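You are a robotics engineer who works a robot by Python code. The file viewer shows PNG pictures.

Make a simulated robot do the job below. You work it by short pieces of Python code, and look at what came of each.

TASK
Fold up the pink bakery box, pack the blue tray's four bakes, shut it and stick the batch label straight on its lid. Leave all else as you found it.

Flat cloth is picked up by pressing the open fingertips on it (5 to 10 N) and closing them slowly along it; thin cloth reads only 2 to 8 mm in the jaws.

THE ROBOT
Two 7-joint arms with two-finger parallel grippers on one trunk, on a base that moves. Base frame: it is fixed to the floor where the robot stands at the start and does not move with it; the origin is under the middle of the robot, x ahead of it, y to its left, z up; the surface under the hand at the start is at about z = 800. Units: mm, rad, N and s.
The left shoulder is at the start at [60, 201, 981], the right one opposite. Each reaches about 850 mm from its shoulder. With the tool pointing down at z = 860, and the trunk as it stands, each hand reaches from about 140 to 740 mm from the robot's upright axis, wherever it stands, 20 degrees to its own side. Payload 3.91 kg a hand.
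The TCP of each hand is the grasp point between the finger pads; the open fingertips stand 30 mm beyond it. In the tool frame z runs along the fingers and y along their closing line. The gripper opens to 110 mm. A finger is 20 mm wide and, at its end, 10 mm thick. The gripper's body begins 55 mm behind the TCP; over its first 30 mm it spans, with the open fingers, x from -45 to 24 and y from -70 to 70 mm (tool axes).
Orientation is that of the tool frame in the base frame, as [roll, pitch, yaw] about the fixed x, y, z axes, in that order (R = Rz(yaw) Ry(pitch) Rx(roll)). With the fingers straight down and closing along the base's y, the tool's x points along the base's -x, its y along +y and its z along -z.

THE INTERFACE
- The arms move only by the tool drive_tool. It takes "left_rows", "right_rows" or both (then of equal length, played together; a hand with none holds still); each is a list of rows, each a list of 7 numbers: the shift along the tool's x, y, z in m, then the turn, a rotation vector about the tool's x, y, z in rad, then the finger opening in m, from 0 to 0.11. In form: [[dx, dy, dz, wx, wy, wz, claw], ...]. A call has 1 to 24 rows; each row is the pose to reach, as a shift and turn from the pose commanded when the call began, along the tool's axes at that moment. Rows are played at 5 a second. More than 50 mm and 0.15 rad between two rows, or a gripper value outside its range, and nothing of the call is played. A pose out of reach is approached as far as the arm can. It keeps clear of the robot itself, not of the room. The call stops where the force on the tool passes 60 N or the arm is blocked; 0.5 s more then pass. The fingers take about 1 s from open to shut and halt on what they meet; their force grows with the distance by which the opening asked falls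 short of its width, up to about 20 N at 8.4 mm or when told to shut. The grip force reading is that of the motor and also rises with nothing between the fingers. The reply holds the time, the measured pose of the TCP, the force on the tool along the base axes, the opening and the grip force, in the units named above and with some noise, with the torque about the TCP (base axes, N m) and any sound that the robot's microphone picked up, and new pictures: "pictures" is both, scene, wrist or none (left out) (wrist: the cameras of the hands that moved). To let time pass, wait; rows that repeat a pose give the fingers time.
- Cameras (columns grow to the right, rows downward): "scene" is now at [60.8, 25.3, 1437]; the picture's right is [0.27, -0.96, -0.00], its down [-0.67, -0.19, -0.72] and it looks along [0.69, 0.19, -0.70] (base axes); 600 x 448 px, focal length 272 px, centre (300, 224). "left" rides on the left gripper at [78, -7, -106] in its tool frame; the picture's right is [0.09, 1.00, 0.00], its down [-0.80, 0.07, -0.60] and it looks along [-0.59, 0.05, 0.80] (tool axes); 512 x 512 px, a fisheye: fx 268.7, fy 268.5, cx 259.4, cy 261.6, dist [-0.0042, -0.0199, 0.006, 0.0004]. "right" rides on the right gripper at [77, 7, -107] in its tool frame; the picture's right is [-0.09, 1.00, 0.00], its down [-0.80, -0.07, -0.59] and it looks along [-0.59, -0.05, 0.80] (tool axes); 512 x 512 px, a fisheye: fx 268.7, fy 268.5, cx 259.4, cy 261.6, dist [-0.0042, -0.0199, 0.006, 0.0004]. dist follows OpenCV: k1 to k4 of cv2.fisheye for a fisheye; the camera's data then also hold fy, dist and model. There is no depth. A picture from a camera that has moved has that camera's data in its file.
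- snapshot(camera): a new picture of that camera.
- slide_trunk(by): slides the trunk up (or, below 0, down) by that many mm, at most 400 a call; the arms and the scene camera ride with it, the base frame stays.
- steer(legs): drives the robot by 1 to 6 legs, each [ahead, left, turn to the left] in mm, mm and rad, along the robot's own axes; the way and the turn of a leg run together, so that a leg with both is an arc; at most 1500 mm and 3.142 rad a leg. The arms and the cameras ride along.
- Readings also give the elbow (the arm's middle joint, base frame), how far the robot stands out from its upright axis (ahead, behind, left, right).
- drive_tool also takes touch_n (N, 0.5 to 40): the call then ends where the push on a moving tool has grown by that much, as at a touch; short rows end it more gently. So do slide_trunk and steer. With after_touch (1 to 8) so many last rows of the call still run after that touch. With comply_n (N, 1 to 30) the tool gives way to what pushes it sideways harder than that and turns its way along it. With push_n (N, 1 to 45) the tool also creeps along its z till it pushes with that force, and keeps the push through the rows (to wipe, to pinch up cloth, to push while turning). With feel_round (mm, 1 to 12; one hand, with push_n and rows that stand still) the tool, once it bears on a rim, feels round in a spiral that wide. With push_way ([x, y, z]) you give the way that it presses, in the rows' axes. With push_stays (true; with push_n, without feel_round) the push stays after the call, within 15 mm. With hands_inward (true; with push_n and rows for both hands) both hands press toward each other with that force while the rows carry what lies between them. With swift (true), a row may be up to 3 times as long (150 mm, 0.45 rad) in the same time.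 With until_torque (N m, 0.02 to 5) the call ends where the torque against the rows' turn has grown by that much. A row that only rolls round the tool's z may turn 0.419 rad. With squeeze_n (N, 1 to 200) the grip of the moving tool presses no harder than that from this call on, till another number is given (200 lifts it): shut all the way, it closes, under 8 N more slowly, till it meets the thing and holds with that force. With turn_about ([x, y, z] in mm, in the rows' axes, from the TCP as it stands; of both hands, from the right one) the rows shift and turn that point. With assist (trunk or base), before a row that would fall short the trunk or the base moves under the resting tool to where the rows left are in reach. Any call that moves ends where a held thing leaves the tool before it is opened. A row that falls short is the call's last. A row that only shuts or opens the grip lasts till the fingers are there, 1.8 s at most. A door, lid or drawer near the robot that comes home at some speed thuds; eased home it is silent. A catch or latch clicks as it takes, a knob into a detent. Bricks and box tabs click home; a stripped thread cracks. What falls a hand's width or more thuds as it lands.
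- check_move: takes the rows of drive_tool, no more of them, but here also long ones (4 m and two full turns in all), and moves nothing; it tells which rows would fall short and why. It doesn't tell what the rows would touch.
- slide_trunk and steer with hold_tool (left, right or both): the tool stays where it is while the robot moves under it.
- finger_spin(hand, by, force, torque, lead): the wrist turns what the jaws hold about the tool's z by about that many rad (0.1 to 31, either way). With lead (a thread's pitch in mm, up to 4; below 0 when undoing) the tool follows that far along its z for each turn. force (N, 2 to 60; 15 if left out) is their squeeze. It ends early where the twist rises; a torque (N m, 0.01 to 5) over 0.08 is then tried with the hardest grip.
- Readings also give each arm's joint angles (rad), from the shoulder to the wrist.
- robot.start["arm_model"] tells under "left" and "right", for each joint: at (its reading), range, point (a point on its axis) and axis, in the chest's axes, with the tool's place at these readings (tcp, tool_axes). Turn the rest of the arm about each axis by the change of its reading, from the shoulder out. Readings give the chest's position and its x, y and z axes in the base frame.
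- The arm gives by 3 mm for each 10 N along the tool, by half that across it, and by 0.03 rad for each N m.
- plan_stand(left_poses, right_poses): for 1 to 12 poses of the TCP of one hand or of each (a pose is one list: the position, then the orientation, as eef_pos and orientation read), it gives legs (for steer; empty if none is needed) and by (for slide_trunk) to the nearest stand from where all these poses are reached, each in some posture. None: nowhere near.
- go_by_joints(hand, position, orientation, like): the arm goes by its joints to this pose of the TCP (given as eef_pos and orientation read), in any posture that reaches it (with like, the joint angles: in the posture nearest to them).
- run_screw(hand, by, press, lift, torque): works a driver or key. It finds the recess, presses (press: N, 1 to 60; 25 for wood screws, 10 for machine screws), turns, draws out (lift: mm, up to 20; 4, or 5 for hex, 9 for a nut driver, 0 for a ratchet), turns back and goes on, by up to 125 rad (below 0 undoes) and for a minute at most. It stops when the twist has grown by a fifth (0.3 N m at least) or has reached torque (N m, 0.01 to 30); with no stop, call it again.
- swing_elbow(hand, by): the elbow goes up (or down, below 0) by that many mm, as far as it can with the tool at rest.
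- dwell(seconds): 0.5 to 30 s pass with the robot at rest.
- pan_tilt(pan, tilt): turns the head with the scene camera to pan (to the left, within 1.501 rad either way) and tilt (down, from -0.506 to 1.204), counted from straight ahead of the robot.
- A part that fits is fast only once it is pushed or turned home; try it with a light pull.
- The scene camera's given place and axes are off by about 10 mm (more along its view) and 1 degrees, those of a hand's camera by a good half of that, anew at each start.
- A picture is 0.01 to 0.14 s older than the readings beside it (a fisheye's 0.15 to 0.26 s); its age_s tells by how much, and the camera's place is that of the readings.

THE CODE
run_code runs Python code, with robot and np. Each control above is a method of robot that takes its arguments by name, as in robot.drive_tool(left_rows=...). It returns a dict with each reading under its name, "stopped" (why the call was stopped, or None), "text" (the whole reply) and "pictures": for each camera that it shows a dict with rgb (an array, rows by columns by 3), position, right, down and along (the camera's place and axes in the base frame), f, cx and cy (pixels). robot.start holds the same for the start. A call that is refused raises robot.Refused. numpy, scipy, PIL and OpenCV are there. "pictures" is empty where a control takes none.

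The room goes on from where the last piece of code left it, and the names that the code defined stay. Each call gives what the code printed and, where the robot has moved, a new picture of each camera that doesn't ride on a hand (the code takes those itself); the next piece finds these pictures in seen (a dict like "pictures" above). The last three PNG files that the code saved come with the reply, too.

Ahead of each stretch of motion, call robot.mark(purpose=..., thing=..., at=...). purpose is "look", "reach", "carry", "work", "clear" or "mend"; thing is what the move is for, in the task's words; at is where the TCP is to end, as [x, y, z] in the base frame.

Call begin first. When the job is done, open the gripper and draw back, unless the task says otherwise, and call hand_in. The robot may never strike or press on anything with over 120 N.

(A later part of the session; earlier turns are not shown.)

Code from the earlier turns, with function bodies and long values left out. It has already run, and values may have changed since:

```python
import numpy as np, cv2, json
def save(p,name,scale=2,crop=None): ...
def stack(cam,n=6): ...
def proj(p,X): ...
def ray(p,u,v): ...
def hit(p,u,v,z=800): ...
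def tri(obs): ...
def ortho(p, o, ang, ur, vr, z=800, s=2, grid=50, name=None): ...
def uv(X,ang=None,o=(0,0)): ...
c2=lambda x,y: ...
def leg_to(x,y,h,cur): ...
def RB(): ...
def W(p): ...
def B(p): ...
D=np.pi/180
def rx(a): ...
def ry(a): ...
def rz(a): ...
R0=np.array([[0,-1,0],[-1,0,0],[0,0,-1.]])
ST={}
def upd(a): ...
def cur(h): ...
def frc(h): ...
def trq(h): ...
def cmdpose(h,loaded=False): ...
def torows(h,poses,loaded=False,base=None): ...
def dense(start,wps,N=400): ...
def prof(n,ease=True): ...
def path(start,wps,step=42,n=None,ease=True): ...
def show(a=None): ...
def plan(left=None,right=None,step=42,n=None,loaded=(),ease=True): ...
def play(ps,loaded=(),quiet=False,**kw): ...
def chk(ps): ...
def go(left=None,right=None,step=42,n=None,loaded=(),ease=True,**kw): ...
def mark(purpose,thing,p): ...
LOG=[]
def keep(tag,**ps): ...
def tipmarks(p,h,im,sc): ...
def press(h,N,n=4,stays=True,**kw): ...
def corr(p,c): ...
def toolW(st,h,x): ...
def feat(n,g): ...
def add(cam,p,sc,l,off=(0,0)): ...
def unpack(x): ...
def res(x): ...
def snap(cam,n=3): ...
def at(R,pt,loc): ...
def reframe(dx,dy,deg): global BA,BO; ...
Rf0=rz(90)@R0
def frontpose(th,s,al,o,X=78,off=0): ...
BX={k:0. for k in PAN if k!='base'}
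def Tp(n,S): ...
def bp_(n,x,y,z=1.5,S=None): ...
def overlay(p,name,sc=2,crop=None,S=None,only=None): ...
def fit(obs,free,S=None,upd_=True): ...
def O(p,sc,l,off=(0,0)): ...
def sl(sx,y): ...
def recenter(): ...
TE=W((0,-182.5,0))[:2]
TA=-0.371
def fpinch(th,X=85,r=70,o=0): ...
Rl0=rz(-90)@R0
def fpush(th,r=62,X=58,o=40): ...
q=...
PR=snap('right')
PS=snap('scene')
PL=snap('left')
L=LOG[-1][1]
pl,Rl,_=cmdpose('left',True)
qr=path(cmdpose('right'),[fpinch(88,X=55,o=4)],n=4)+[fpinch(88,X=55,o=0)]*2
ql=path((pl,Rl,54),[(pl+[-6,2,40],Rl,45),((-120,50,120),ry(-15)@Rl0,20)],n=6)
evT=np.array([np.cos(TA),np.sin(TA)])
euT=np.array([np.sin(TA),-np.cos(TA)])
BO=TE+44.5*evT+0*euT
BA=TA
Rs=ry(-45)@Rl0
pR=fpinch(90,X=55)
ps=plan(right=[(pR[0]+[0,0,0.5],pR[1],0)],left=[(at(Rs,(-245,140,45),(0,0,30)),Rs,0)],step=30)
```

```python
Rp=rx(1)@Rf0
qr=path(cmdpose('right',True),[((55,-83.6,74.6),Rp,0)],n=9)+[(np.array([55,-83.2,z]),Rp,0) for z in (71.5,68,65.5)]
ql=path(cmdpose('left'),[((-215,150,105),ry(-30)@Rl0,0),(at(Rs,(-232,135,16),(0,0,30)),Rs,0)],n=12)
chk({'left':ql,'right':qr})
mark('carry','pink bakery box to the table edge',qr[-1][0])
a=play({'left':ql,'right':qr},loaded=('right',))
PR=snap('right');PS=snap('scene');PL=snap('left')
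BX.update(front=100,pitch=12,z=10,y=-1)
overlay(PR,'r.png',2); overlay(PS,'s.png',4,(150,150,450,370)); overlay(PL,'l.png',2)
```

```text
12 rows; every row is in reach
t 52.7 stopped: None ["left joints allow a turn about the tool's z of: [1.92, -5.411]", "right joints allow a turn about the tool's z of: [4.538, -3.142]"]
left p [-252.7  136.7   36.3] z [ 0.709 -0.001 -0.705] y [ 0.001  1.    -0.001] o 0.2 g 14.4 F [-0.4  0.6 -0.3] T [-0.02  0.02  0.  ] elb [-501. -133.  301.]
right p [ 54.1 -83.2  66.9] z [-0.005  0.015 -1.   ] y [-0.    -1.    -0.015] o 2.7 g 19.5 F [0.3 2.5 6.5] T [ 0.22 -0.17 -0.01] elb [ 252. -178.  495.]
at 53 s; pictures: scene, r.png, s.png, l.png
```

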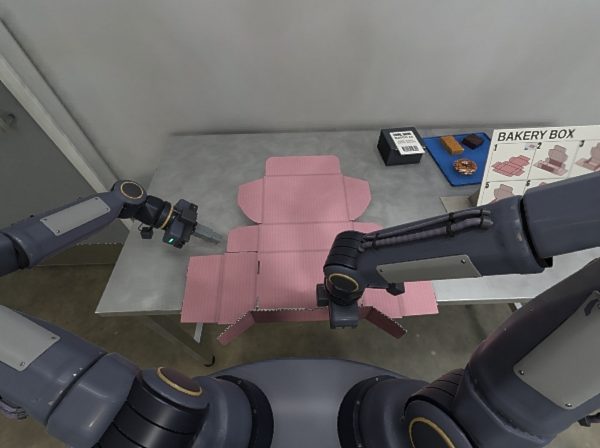

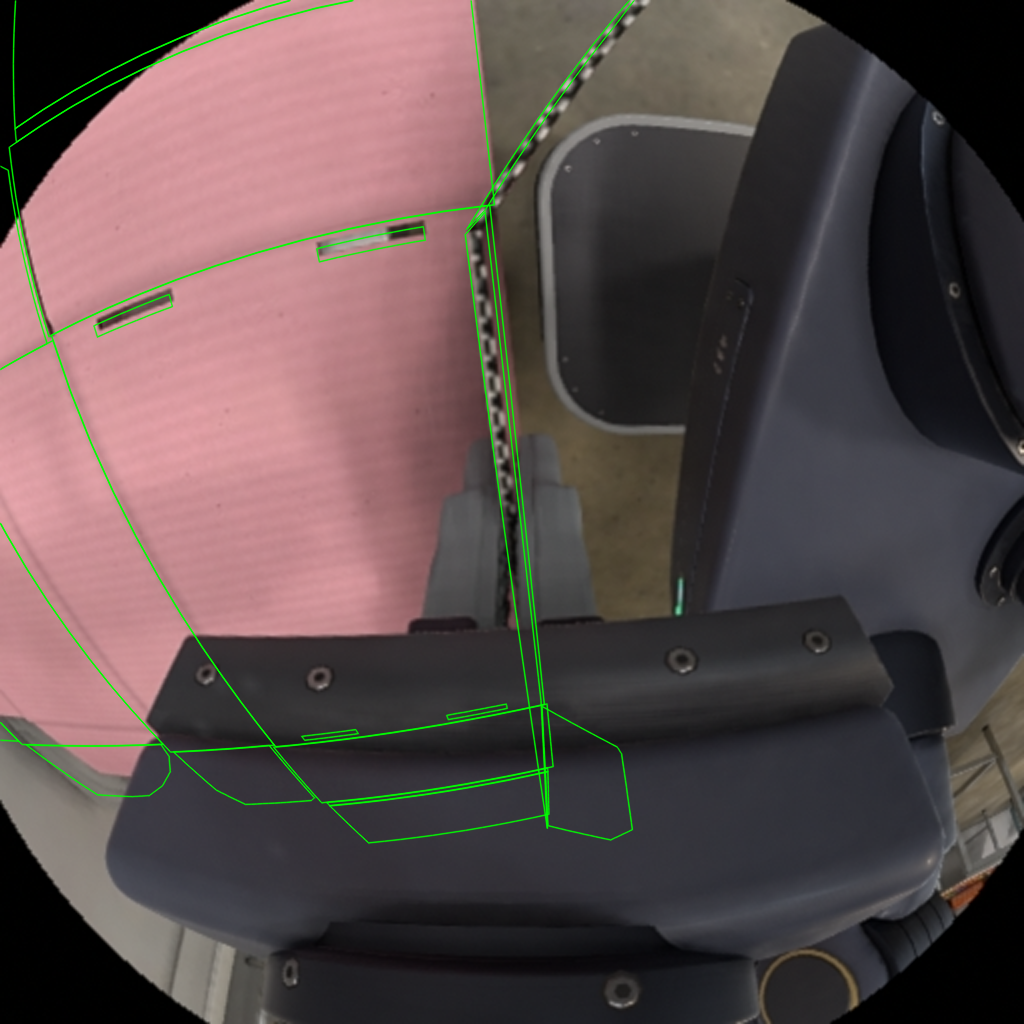

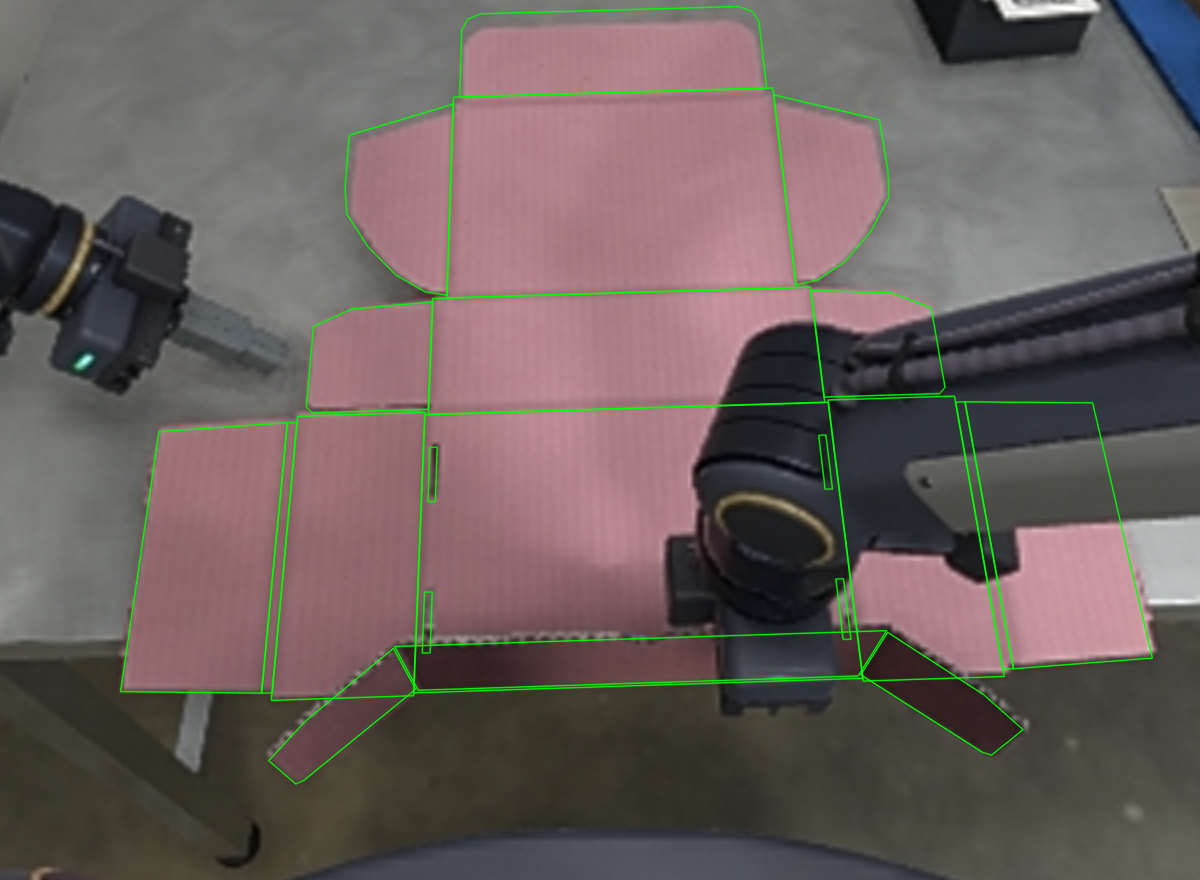

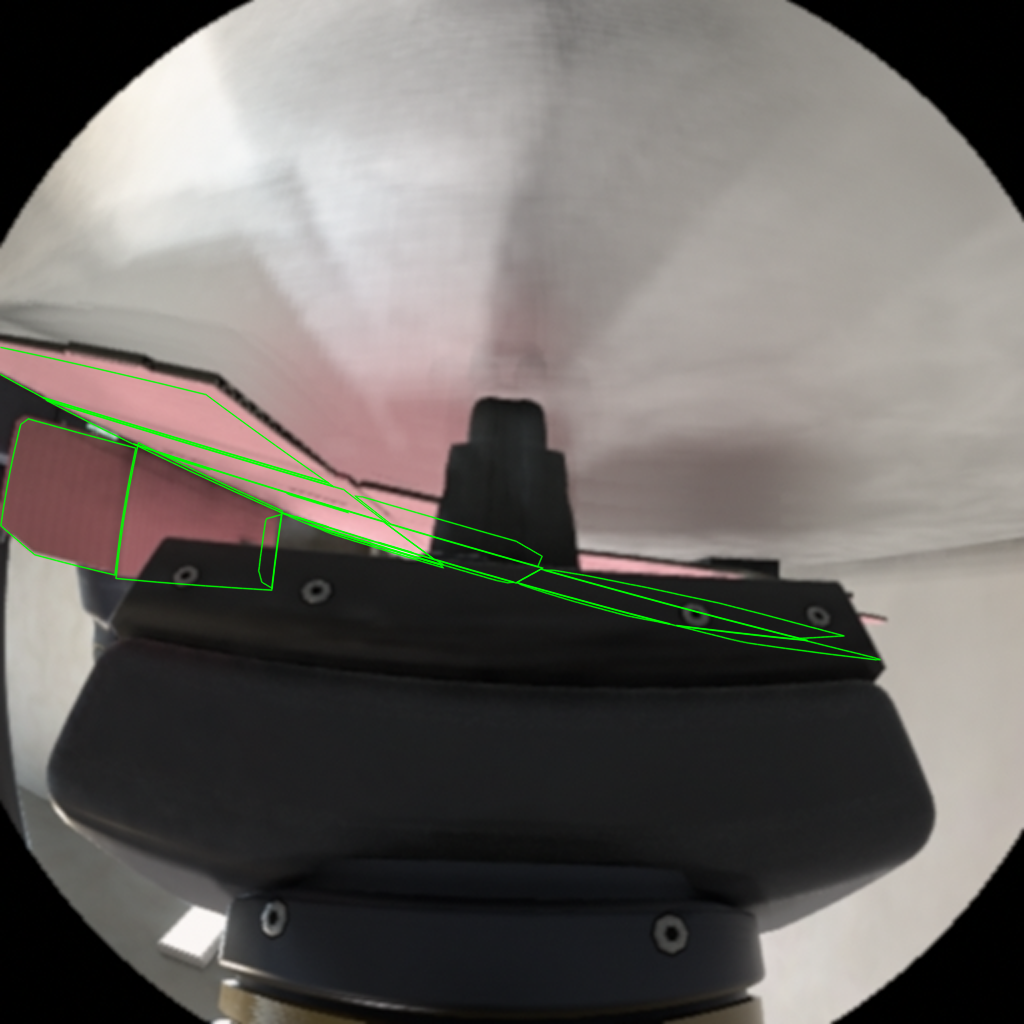

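```python
TIP=(0,0,30)
mark('reach','back left ear of the pink bakery box',at(Rs,(-186,133,9.5),TIP))
a=go(left=[(at(Rs,(-215,134,10),TIP),Rs,0),(at(Rs,(-186,133,9.5),TIP),Rs,0)],n=5)
mark('reach','hold the base of the pink bakery box',(58,15,33))
q=[(np.array([55,-83,71.]),Rp,0),(np.array([55,-83,74.]),Rp,14),(np.array([55,-83.5,75.]),Rp,30),(np.array([55,-84,82.]),Rp,34)]
q+=path(q[-1],[((55,-83,122),rz(85)@R0,50),((57,-35,128),rz(45)@R0,95),((58,10,100),rz(8)@R0,108),((58,15,68),R0,108)],step=46)
a=play({'right':q},loaded=('right',))
PR=snap('right');PS=snap('scene');PL=snap('left')
BX.update(front=83,pitch=0,z=0,y=0)
overlay(PR,'r.png',2); overlay(PS,'s.png',4,(150,150,450,370)); save(PL,'l.png',2)
```

```text
t 54.2 stopped: None ["left joints allow a turn about the tool's z of: [2.094, -5.411]"]
left p [-208.2  133.7   31.8] z [ 0.708 -0.004 -0.707] y [ 0.003  1.    -0.003] o 0.2 g 13.7 F [-0.6 -0.3 -0.6] T [0.04 0.01 0.01] elb [-491. -116.  303.]
right p [ 55.8 -85.2  66.2] z [-0.005  0.006 -1.   ] y [-0.008 -1.    -0.006] o 2.7 g 19.9 F [ 2.1 -1.8  3.8] T [-0.11 -0.03 -0.12] elb [ 252. -178.  495.]
t 58.3 stopped: None ["right joints allow a turn about the tool's z of: [3.665, -4.363]"]
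left p [-207.7  133.3   31.9] z [ 0.706 -0.001 -0.708] y [-0.     1.    -0.001] o 0.2 g 13.8 F [ 0.6 -0.3  0.1] T [-0.02  0.03 -0.01] elb [-493. -118.  304.]
right p [57.5 16.2 68.5] z [-0.003  0.004 -1.   ] y [-1.    -0.     0.003] o 108.3 g 0.0 F [ 0.2 -0.   0.5] T [-0.02 -0.03 -0.02] elb [ 222. -144.  490.]
at 58 s; pictures: scene, r.png, s.png, l.png
```

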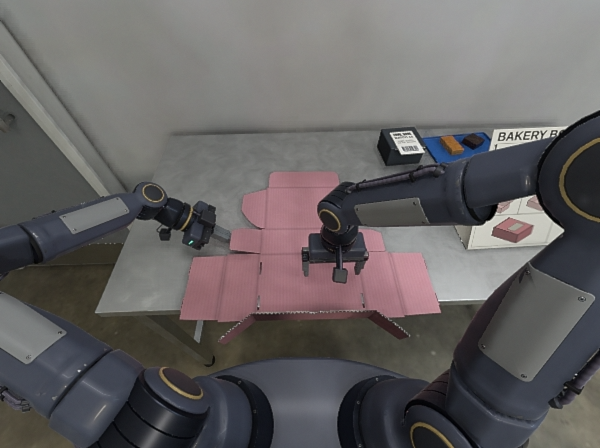

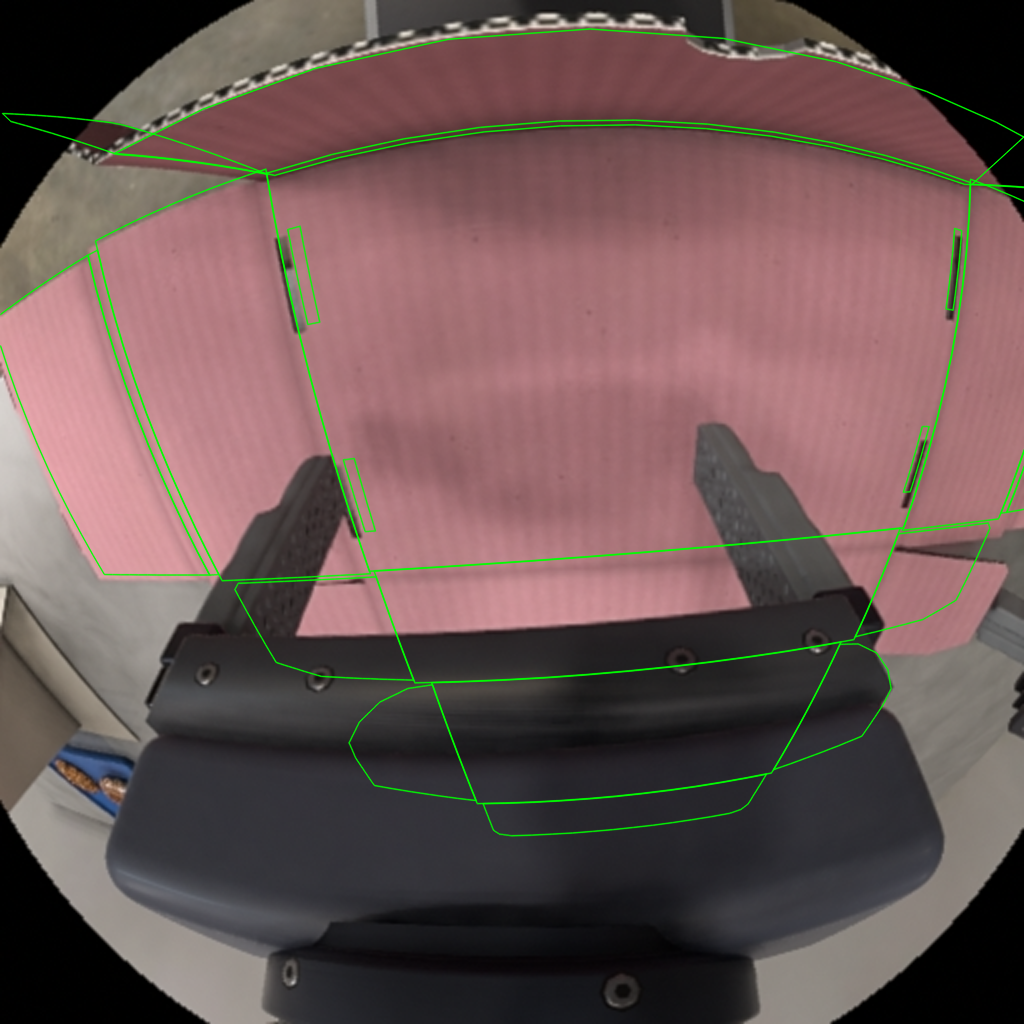

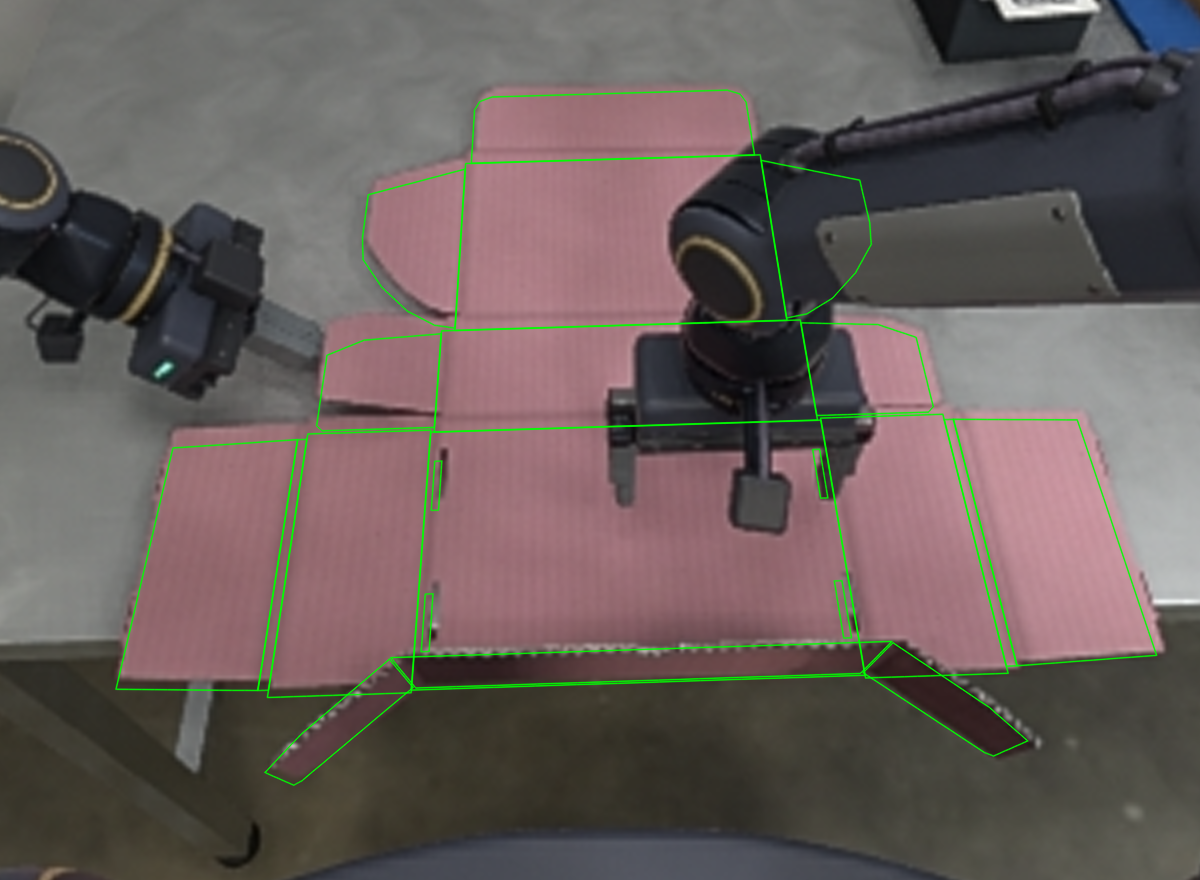

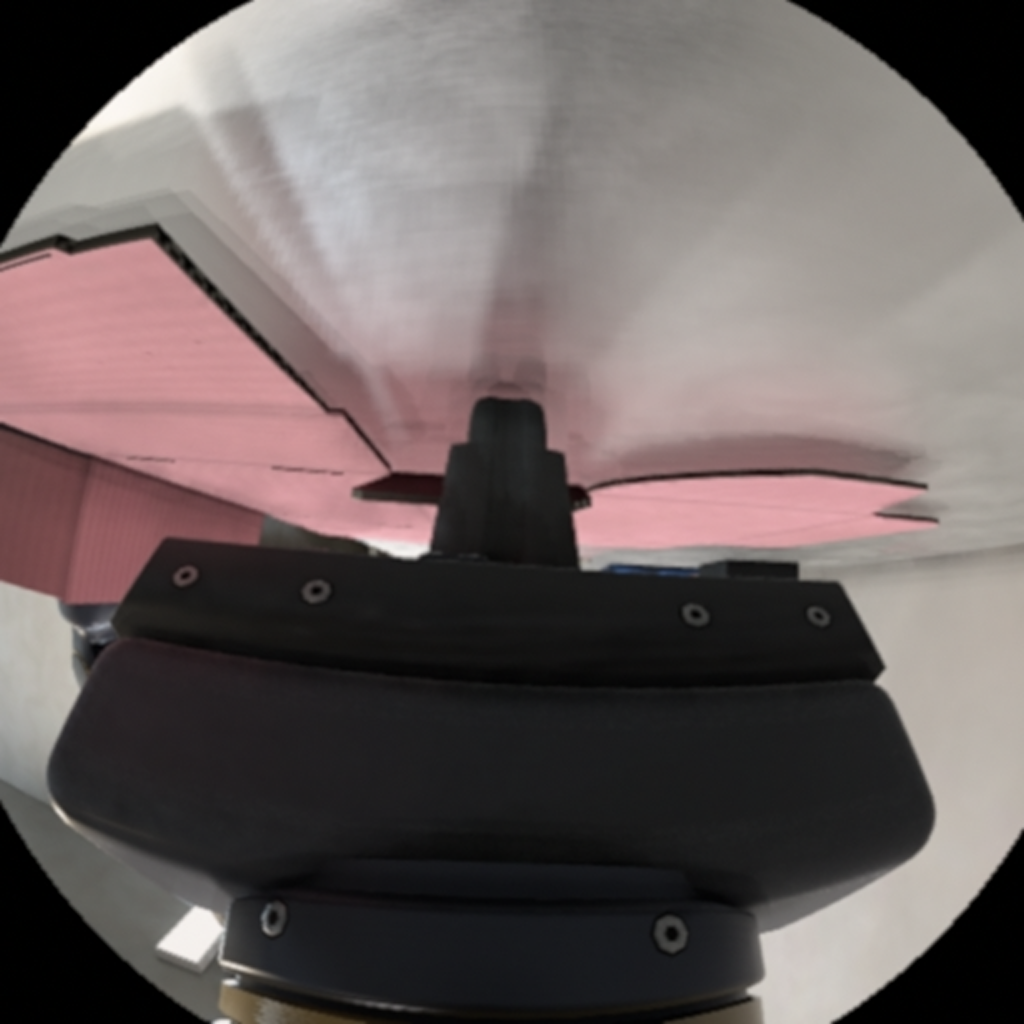

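```python
reframe(3.5,2,0)
mark('work','hold the base of the pink bakery box',(54,13,32))
go(right=[((54,13,43),R0,108)],n=3,quiet=True)
a=press('right',28)
def earpush(th,sg,r=58,Y=130):
    t=th*D; K=np.array([-124.8-r*np.cos(t)-1.5*np.sin(t),Y,1.5+r*np.sin(t)-1.5*np.cos(t)]); R=ry(-sg)@Rl0
    return (at(R,K,(-9,0,30)),R,0)
PR=snap('right');PS=snap('scene'); BX.update(earBL=24)
overlay(PR,'r.png',2); overlay(PS,'s.png',4,(150,150,450,370))
```

```text
t 60.9 stopped: None ["right joints allow a turn about the tool's z of: [3.665, -4.363]"]
left p [-210.8  129.4   31. ] z [ 0.706 -0.001 -0.708] y [-0.     1.    -0.001] o 0.2 g 13.5 F [-0.4  0.6 -1.4] T [0.01 0.   0.01] elb [-497. -116.  304.]
right p [54.1 13.9 32.8] z [ 0.001  0.004 -1.   ] y [-1.    -0.002 -0.001] o 108.3 g 0.0 F [ 2.8 -3.2 28.4] T [-0.16 -0.13  0.  ] elb [ 203. -123.  476.]
at 61 s; pictures: scene, r.png, s.png
```

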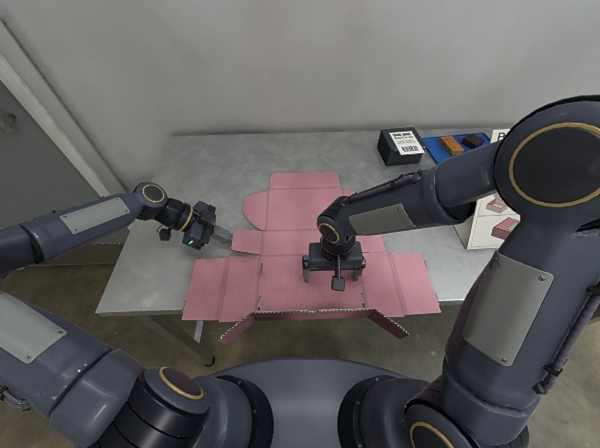

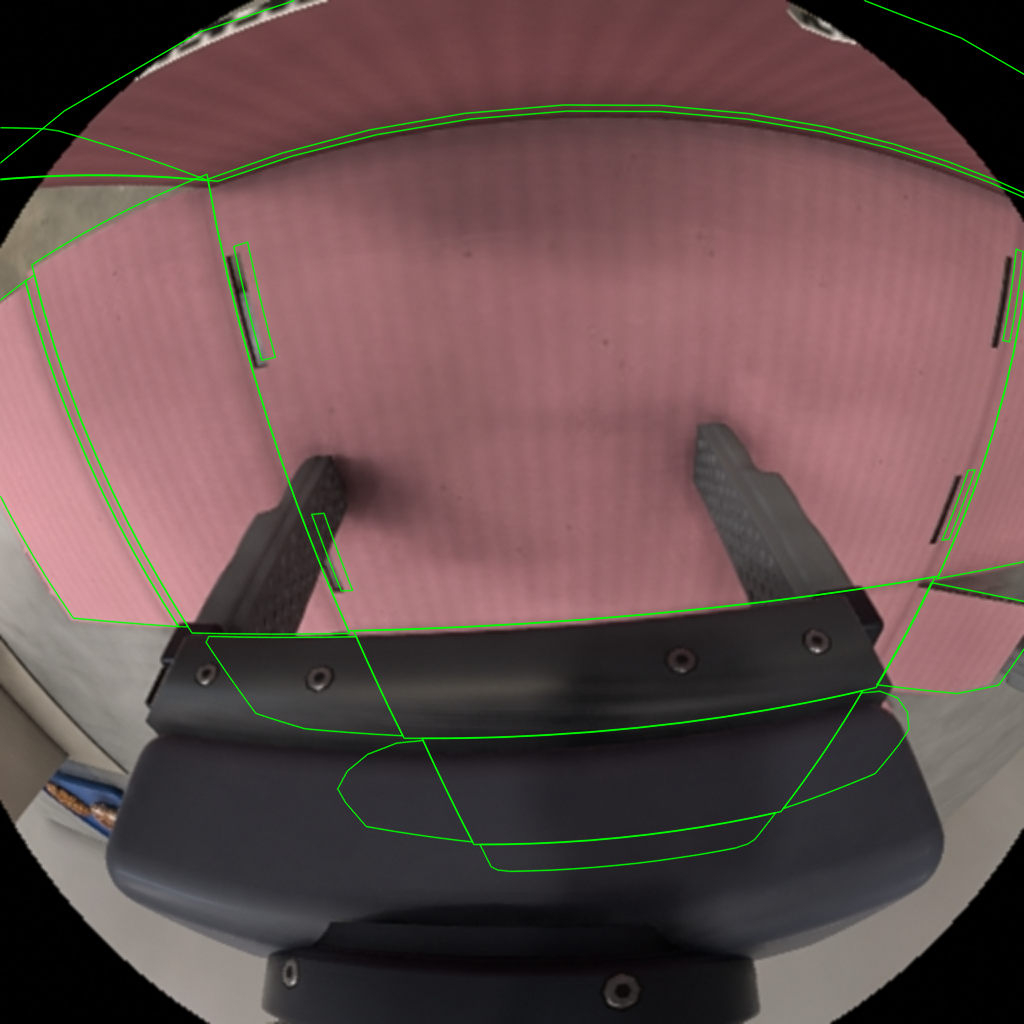

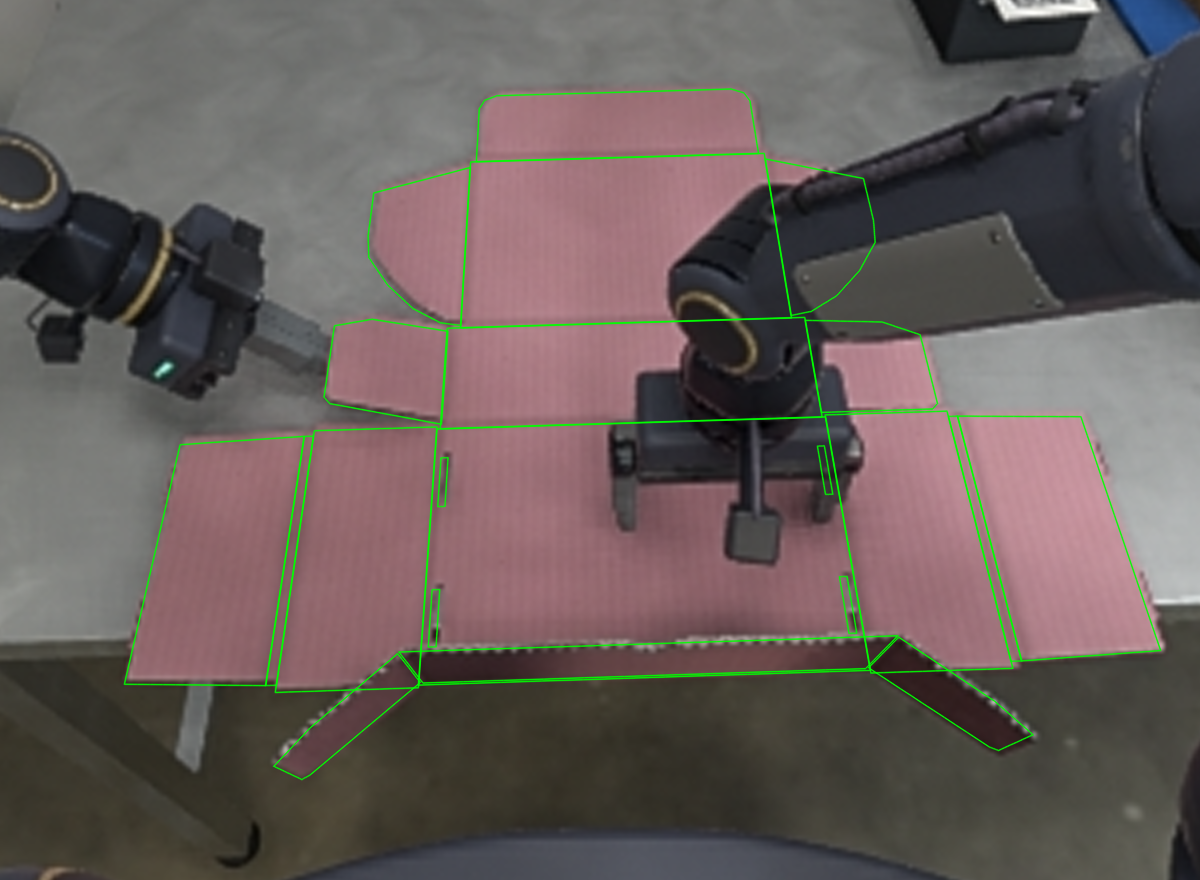

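```python
fit(O(PR,2,[(sl(1,-61.1),233,255),(sl(1,-26.9),260,366),(sl(1,61.1),340,593),(sl(-1,-61.1),1008,258),(sl(-1,-26.9),994,347),(sl(-1,26.9),958,477),(sl(-1,61.1),933,543)]),['x','y','yaw'])
recenter()
ths=[24,36,50,65,80,95,110,124,137,148,154]
q=[earpush(t,np.interp(t,[20,60,100,150],[45,36,22,12])) for t in ths]
chk({'left':q})
mark('work','back left ear of the pink bakery box',earpush(168,12)[0])
a=play({'left':q})
q=[earpush(t,12) for t in (157,160,163,166,169,172,175)]
a=play({'left':q},loaded=('left',),touch_n=6)
p,R,_=cur('left'); K=p+R@[-9,0,30]; print('K',K,np.degrees(np.arctan2(K[2]-3,-(K[0]+124.8))))
PL=snap('left');PS=snap('scene'); BX.update(earBL=168)
overlay(PL,'l.png',2); overlay(PS,'s.png',4,(150,150,450,370))
```

```text
{'x': 3.8, 'y': 2.7, 'yaw': -0.3} rms 1.36 max 2.4
11 rows; every row is in reach
t 63.4 stopped: None ["left joints allow a turn about the tool's z of: [2.443, -5.061]"]
left p [-88.3 131.9  56.1] z [ 0.209 -0.001 -0.978] y [-0.003  1.    -0.002] o 0.2 g 13.7 F [-0.7 -0.5  0.7] T [-0.01  0.04 -0.01] elb [-345.  -49.  395.]
right p [50.2 11.6 32.8] z [ 0.001  0.002 -1.   ] y [-1.    -0.008 -0.001] o 108.3 g 0.0 F [ 1.2 -3.4 26.8] T [-0.09 -0.05  0.04] elb [ 204. -124.  475.]
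t 65.5 stopped: stopped in row 7 (left hand): the force on the tool changed by as much as was asked; the commanded pose now lies on the row's line, as far along as the tool got ["left joints allow a turn about the tool's z of: [2.443, -5.061]", "stopped in row 7 (left hand): the force on the tool changed by as much as was asked; the commanded pose now lies on the row's line, as far along as the tool got"]
left p [-82.5 129.   39.8] z [ 0.204 -0.003 -0.979] y [ 0.007  1.    -0.002] o 0.2 g 13.7 F [-0.2 -1.1  1.5] T [-0.03  0.01 -0.01] elb [-344.  -41.  390.]
right p [50.2 11.6 32.8] z [ 0.001  0.004 -1.   ] y [-1.    -0.008 -0.001] o 108.3 g 0.0 F [ 0.5 -2.2 26.7] T [-0.11 -0.08 -0.04] elb [ 204. -124.  475.]
K [-67.5626298  128.90146084  12.26031216] 170.80987061779499
at 66 s; pictures: scene, l.png, s.png
```

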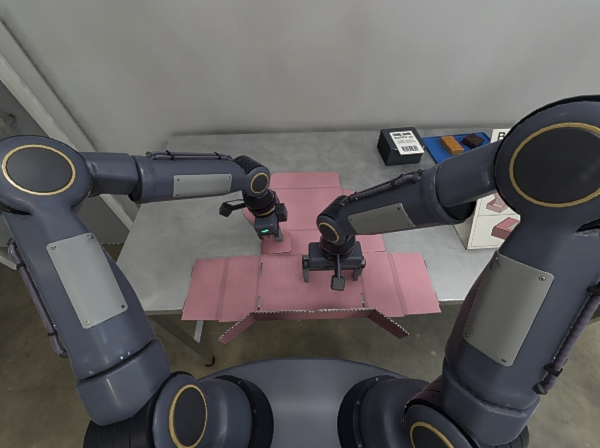

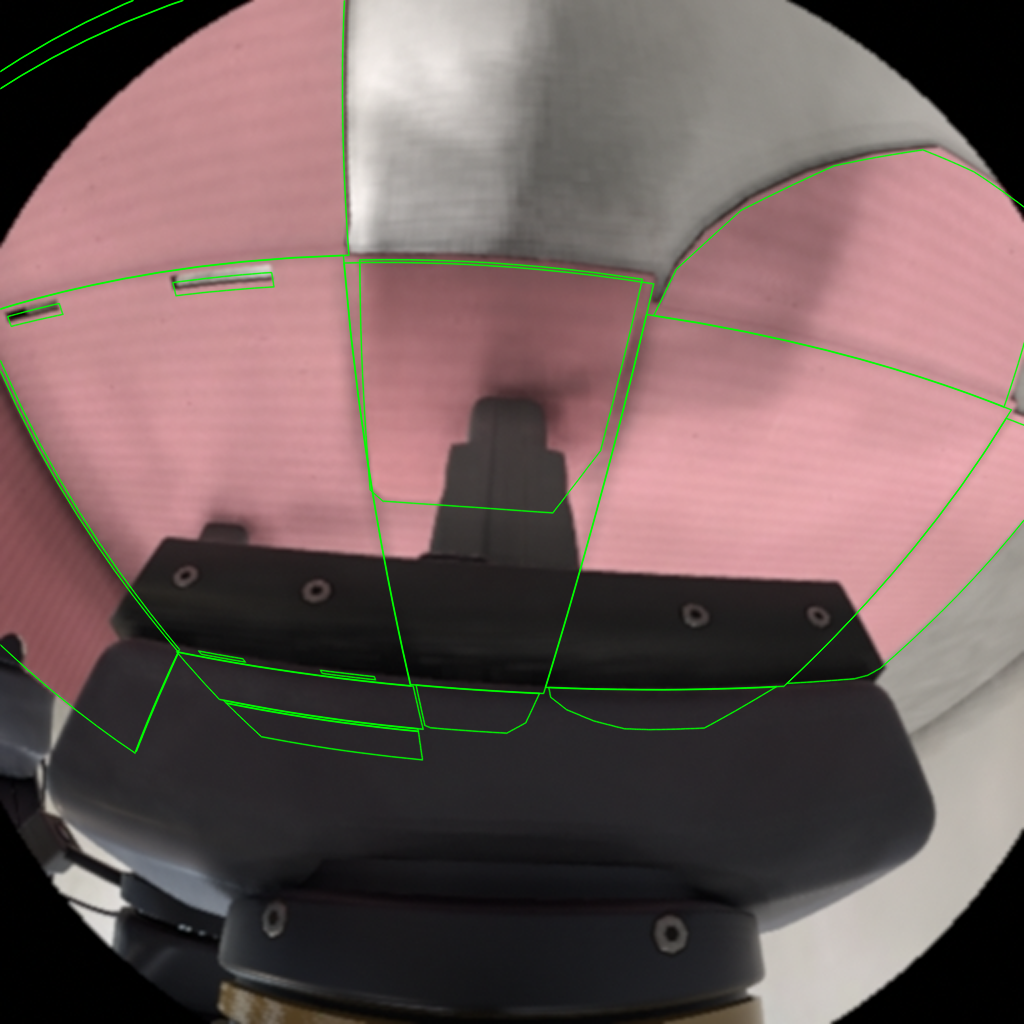

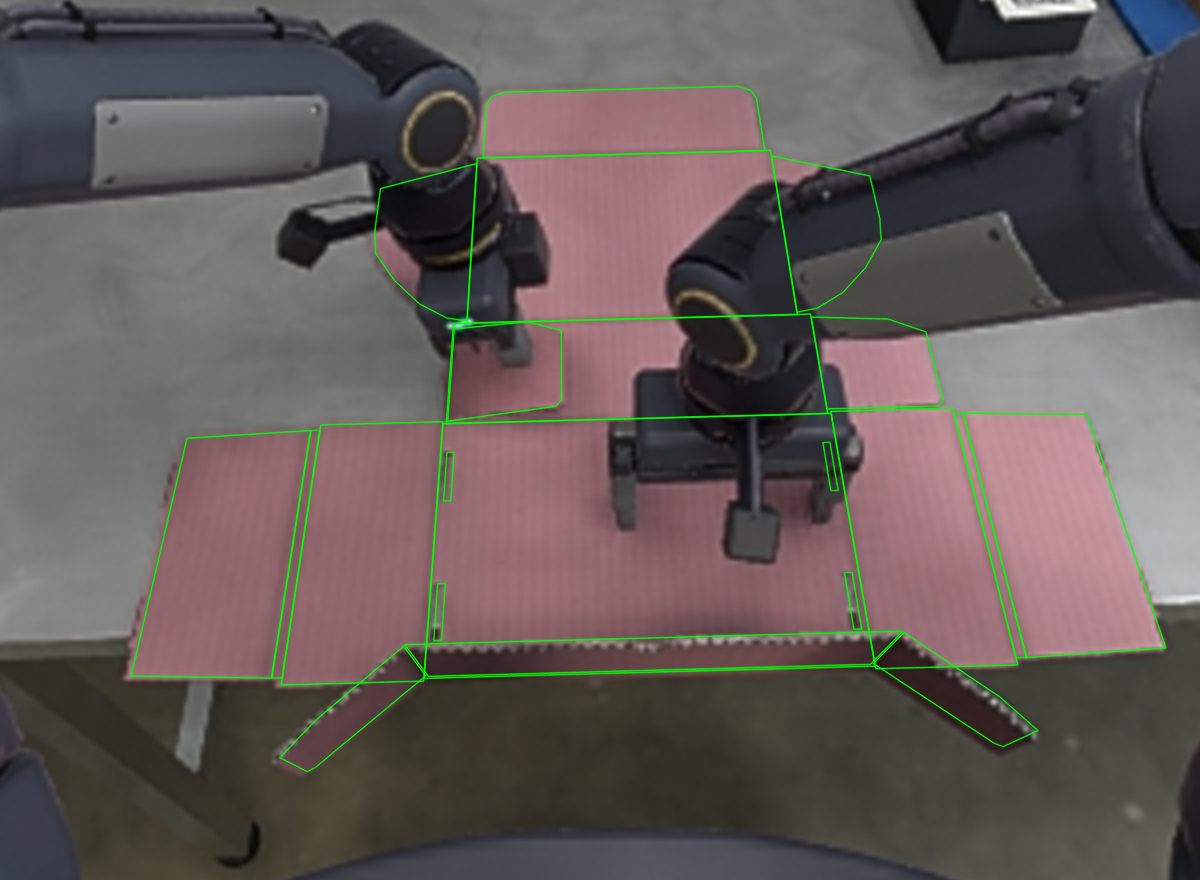

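```python
def earhold(th,el,o=0,a_=38,n_=55,X=-125.5,back=0):
    t=th*D; P=np.array([X,82.5+a_*np.cos(t)-n_*np.sin(t),1.5+a_*np.sin(t)+n_*np.cos(t)]); R=rx(el-90)@R0
    return (at(R,P,(0,0,5+back)),R,o)
print(earhold(0,68)[1][:,2])
w=[earpush(150,12,r=62),earpush(120,12,r=68),(np.array([-135,135,122.]),rx(-5)@ry(-8)@rz(-75)@R0,6),earhold(0,68,44,back=62,X=-128)]
ps=plan(left=w,step=44); chk(ps)
chk(plan(left=[earhold(0,68,44,back=62),earhold(0,68,44),earhold(20,88),earhold(45,108),earhold(70,112),earhold(90,112)]))
mark('reach','back left ear of the pink bakery box',w[-1][0])
a=play(ps,loaded=('left',))
PL=snap('left');PS=snap('scene'); BX.update(earBL=86)
overlay(PL,'l.png',2); overlay(PS,'s.png',4,(150,150,450,370))
```

```text
[ 0.         -0.37460659 -0.92718385]
16 rows; every row is in reach
25 rows; every row is in reach
t 69.5 stopped: None ["left joints allow a turn about the tool's z of: [3.84, -3.316]"]
left p [-129.8  144.8  120.2] z [-0.002 -0.374 -0.928] y [-1.    -0.005  0.004] o 47.0 g 0.0 F [ 0.1  0.5 -0.3] T [-0.02  0.    0.01] elb [-281.  -35.  407.]
right p [50.2 11.6 32.8] z [ 0.001  0.002 -1.   ] y [-1.    -0.008 -0.001] o 108.3 g 0.1 F [ 0.3 -2.5 25.9] T [-0.13 -0.08  0.01] elb [ 198. -127.  476.]
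at 70 s; pictures: scene, l.png, s.png
```

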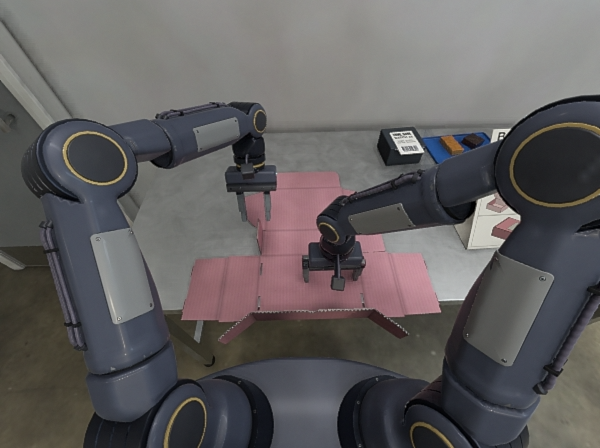

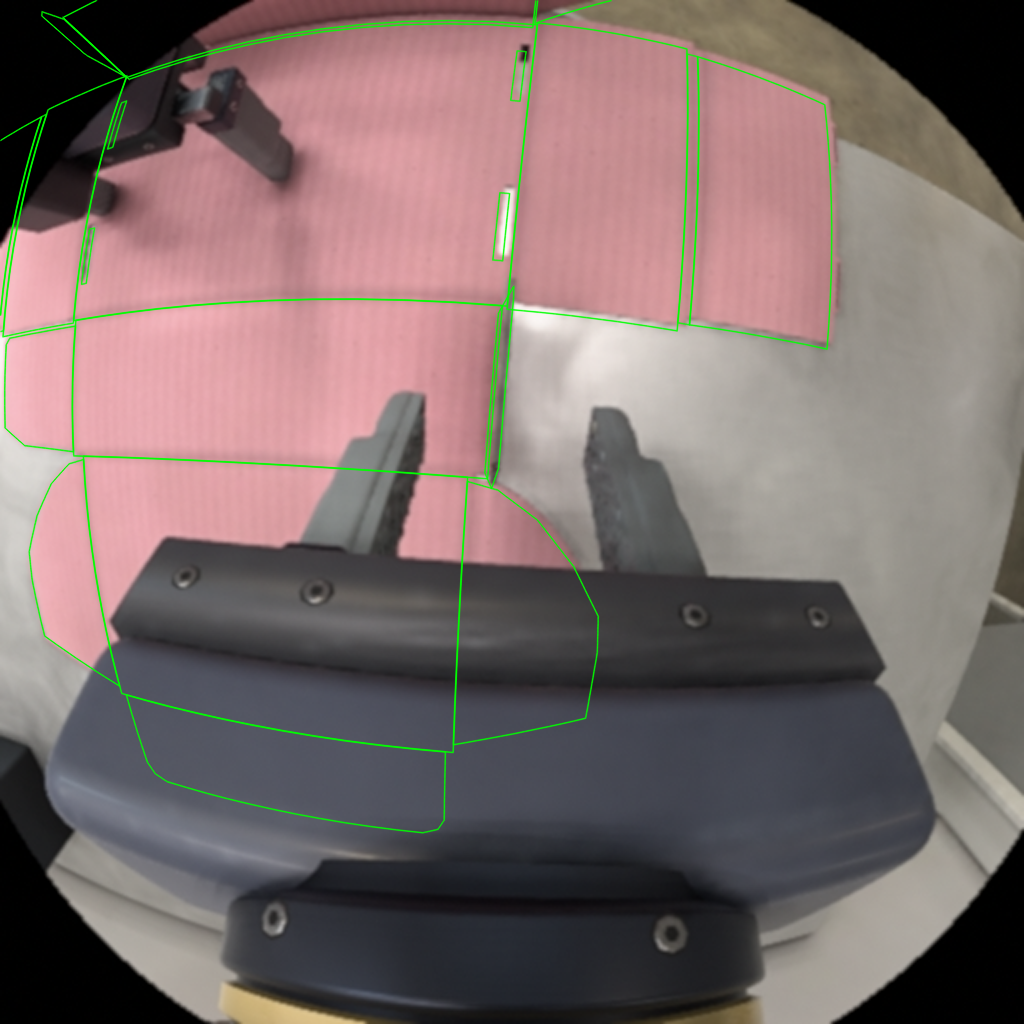

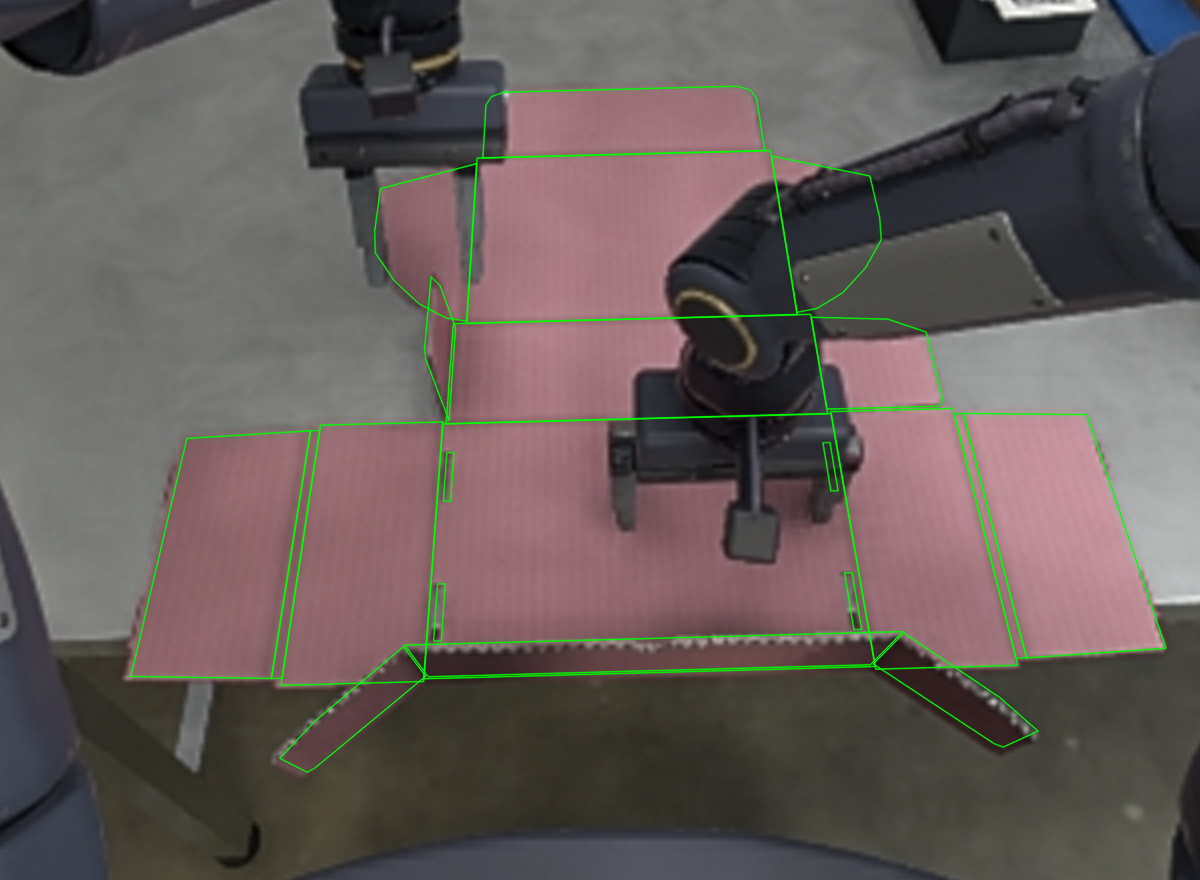

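```python
def eh(th,el,o=0,**k):
    p,R,o=earhold(th,el,o,X=-126.3,**k); return (p+[0,-1,0],R,o)
mark('reach','back left ear of the pink bakery box',eh(0,68)[0])
q=path(cmdpose('left'),[eh(0,68,26)],n=5)+[eh(0,68,20),eh(0,68,0)]
a=play({'left':q},squeeze_n=13)
q=[eh(t,e) for t,e in[(2,70),(6,74),(12,80),(19,86),(26,92),(33,97),(39,101),(43,103),(45,104),(45,104)]]
mark('work','back wall of the pink bakery box',q[-1][0])
a=play({'left':q},loaded=('left',))
PL=snap('left');PS=snap('scene');PR=snap('right'); BX.update(earBL=90,back=45)
overlay(PL,'l.png',2); overlay(PS,'s.png',4,(150,100,450,370)); overlay(PR,'r.png',2)
```

```text
t 73.0 stopped: None ["left joints allow a turn about the tool's z of: [4.014, -3.316]"]
left p [-125.8  120.9   60.4] z [ 0.    -0.369 -0.929] y [-1.     0.001 -0.001] o 2.7 g 12.3 F [-1.7 -3.6 -0.6] T [0.06 0.09 0.01] elb [-283.  -27.  400.]
right p [50.1 11.7 32.8] z [ 0.001  0.002 -1.   ] y [-1.    -0.008 -0.001] o 108.3 g 0.0 F [ 1.5 -2.8 26. ] T [-0.14 -0.06  0.03] elb [ 198. -127.  476.]
t 75.3 stopped: None ["left joints allow a turn about the tool's z of: [4.363, -3.665]"]
left p [-127.9   71.7   72.7] z [ 0.003  0.247 -0.969] y [-1.    -0.005 -0.004] o 2.8 g 12.3 F [-3.   9.3 -0.8] T [0.26 0.09 0.24] elb [-294. -141.  480.]
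right p [50.  10.5 32.4] z [-0.001 -0.    -1.   ] y [-1.    -0.028  0.001] o 108.3 g 0.0 F [ 1.6 -5.9 28.1] T [-0.17 -0.05  0.56] elb [ 202. -123.  476.]
at 75 s; pictures: scene, l.png, s.png, r.png
```

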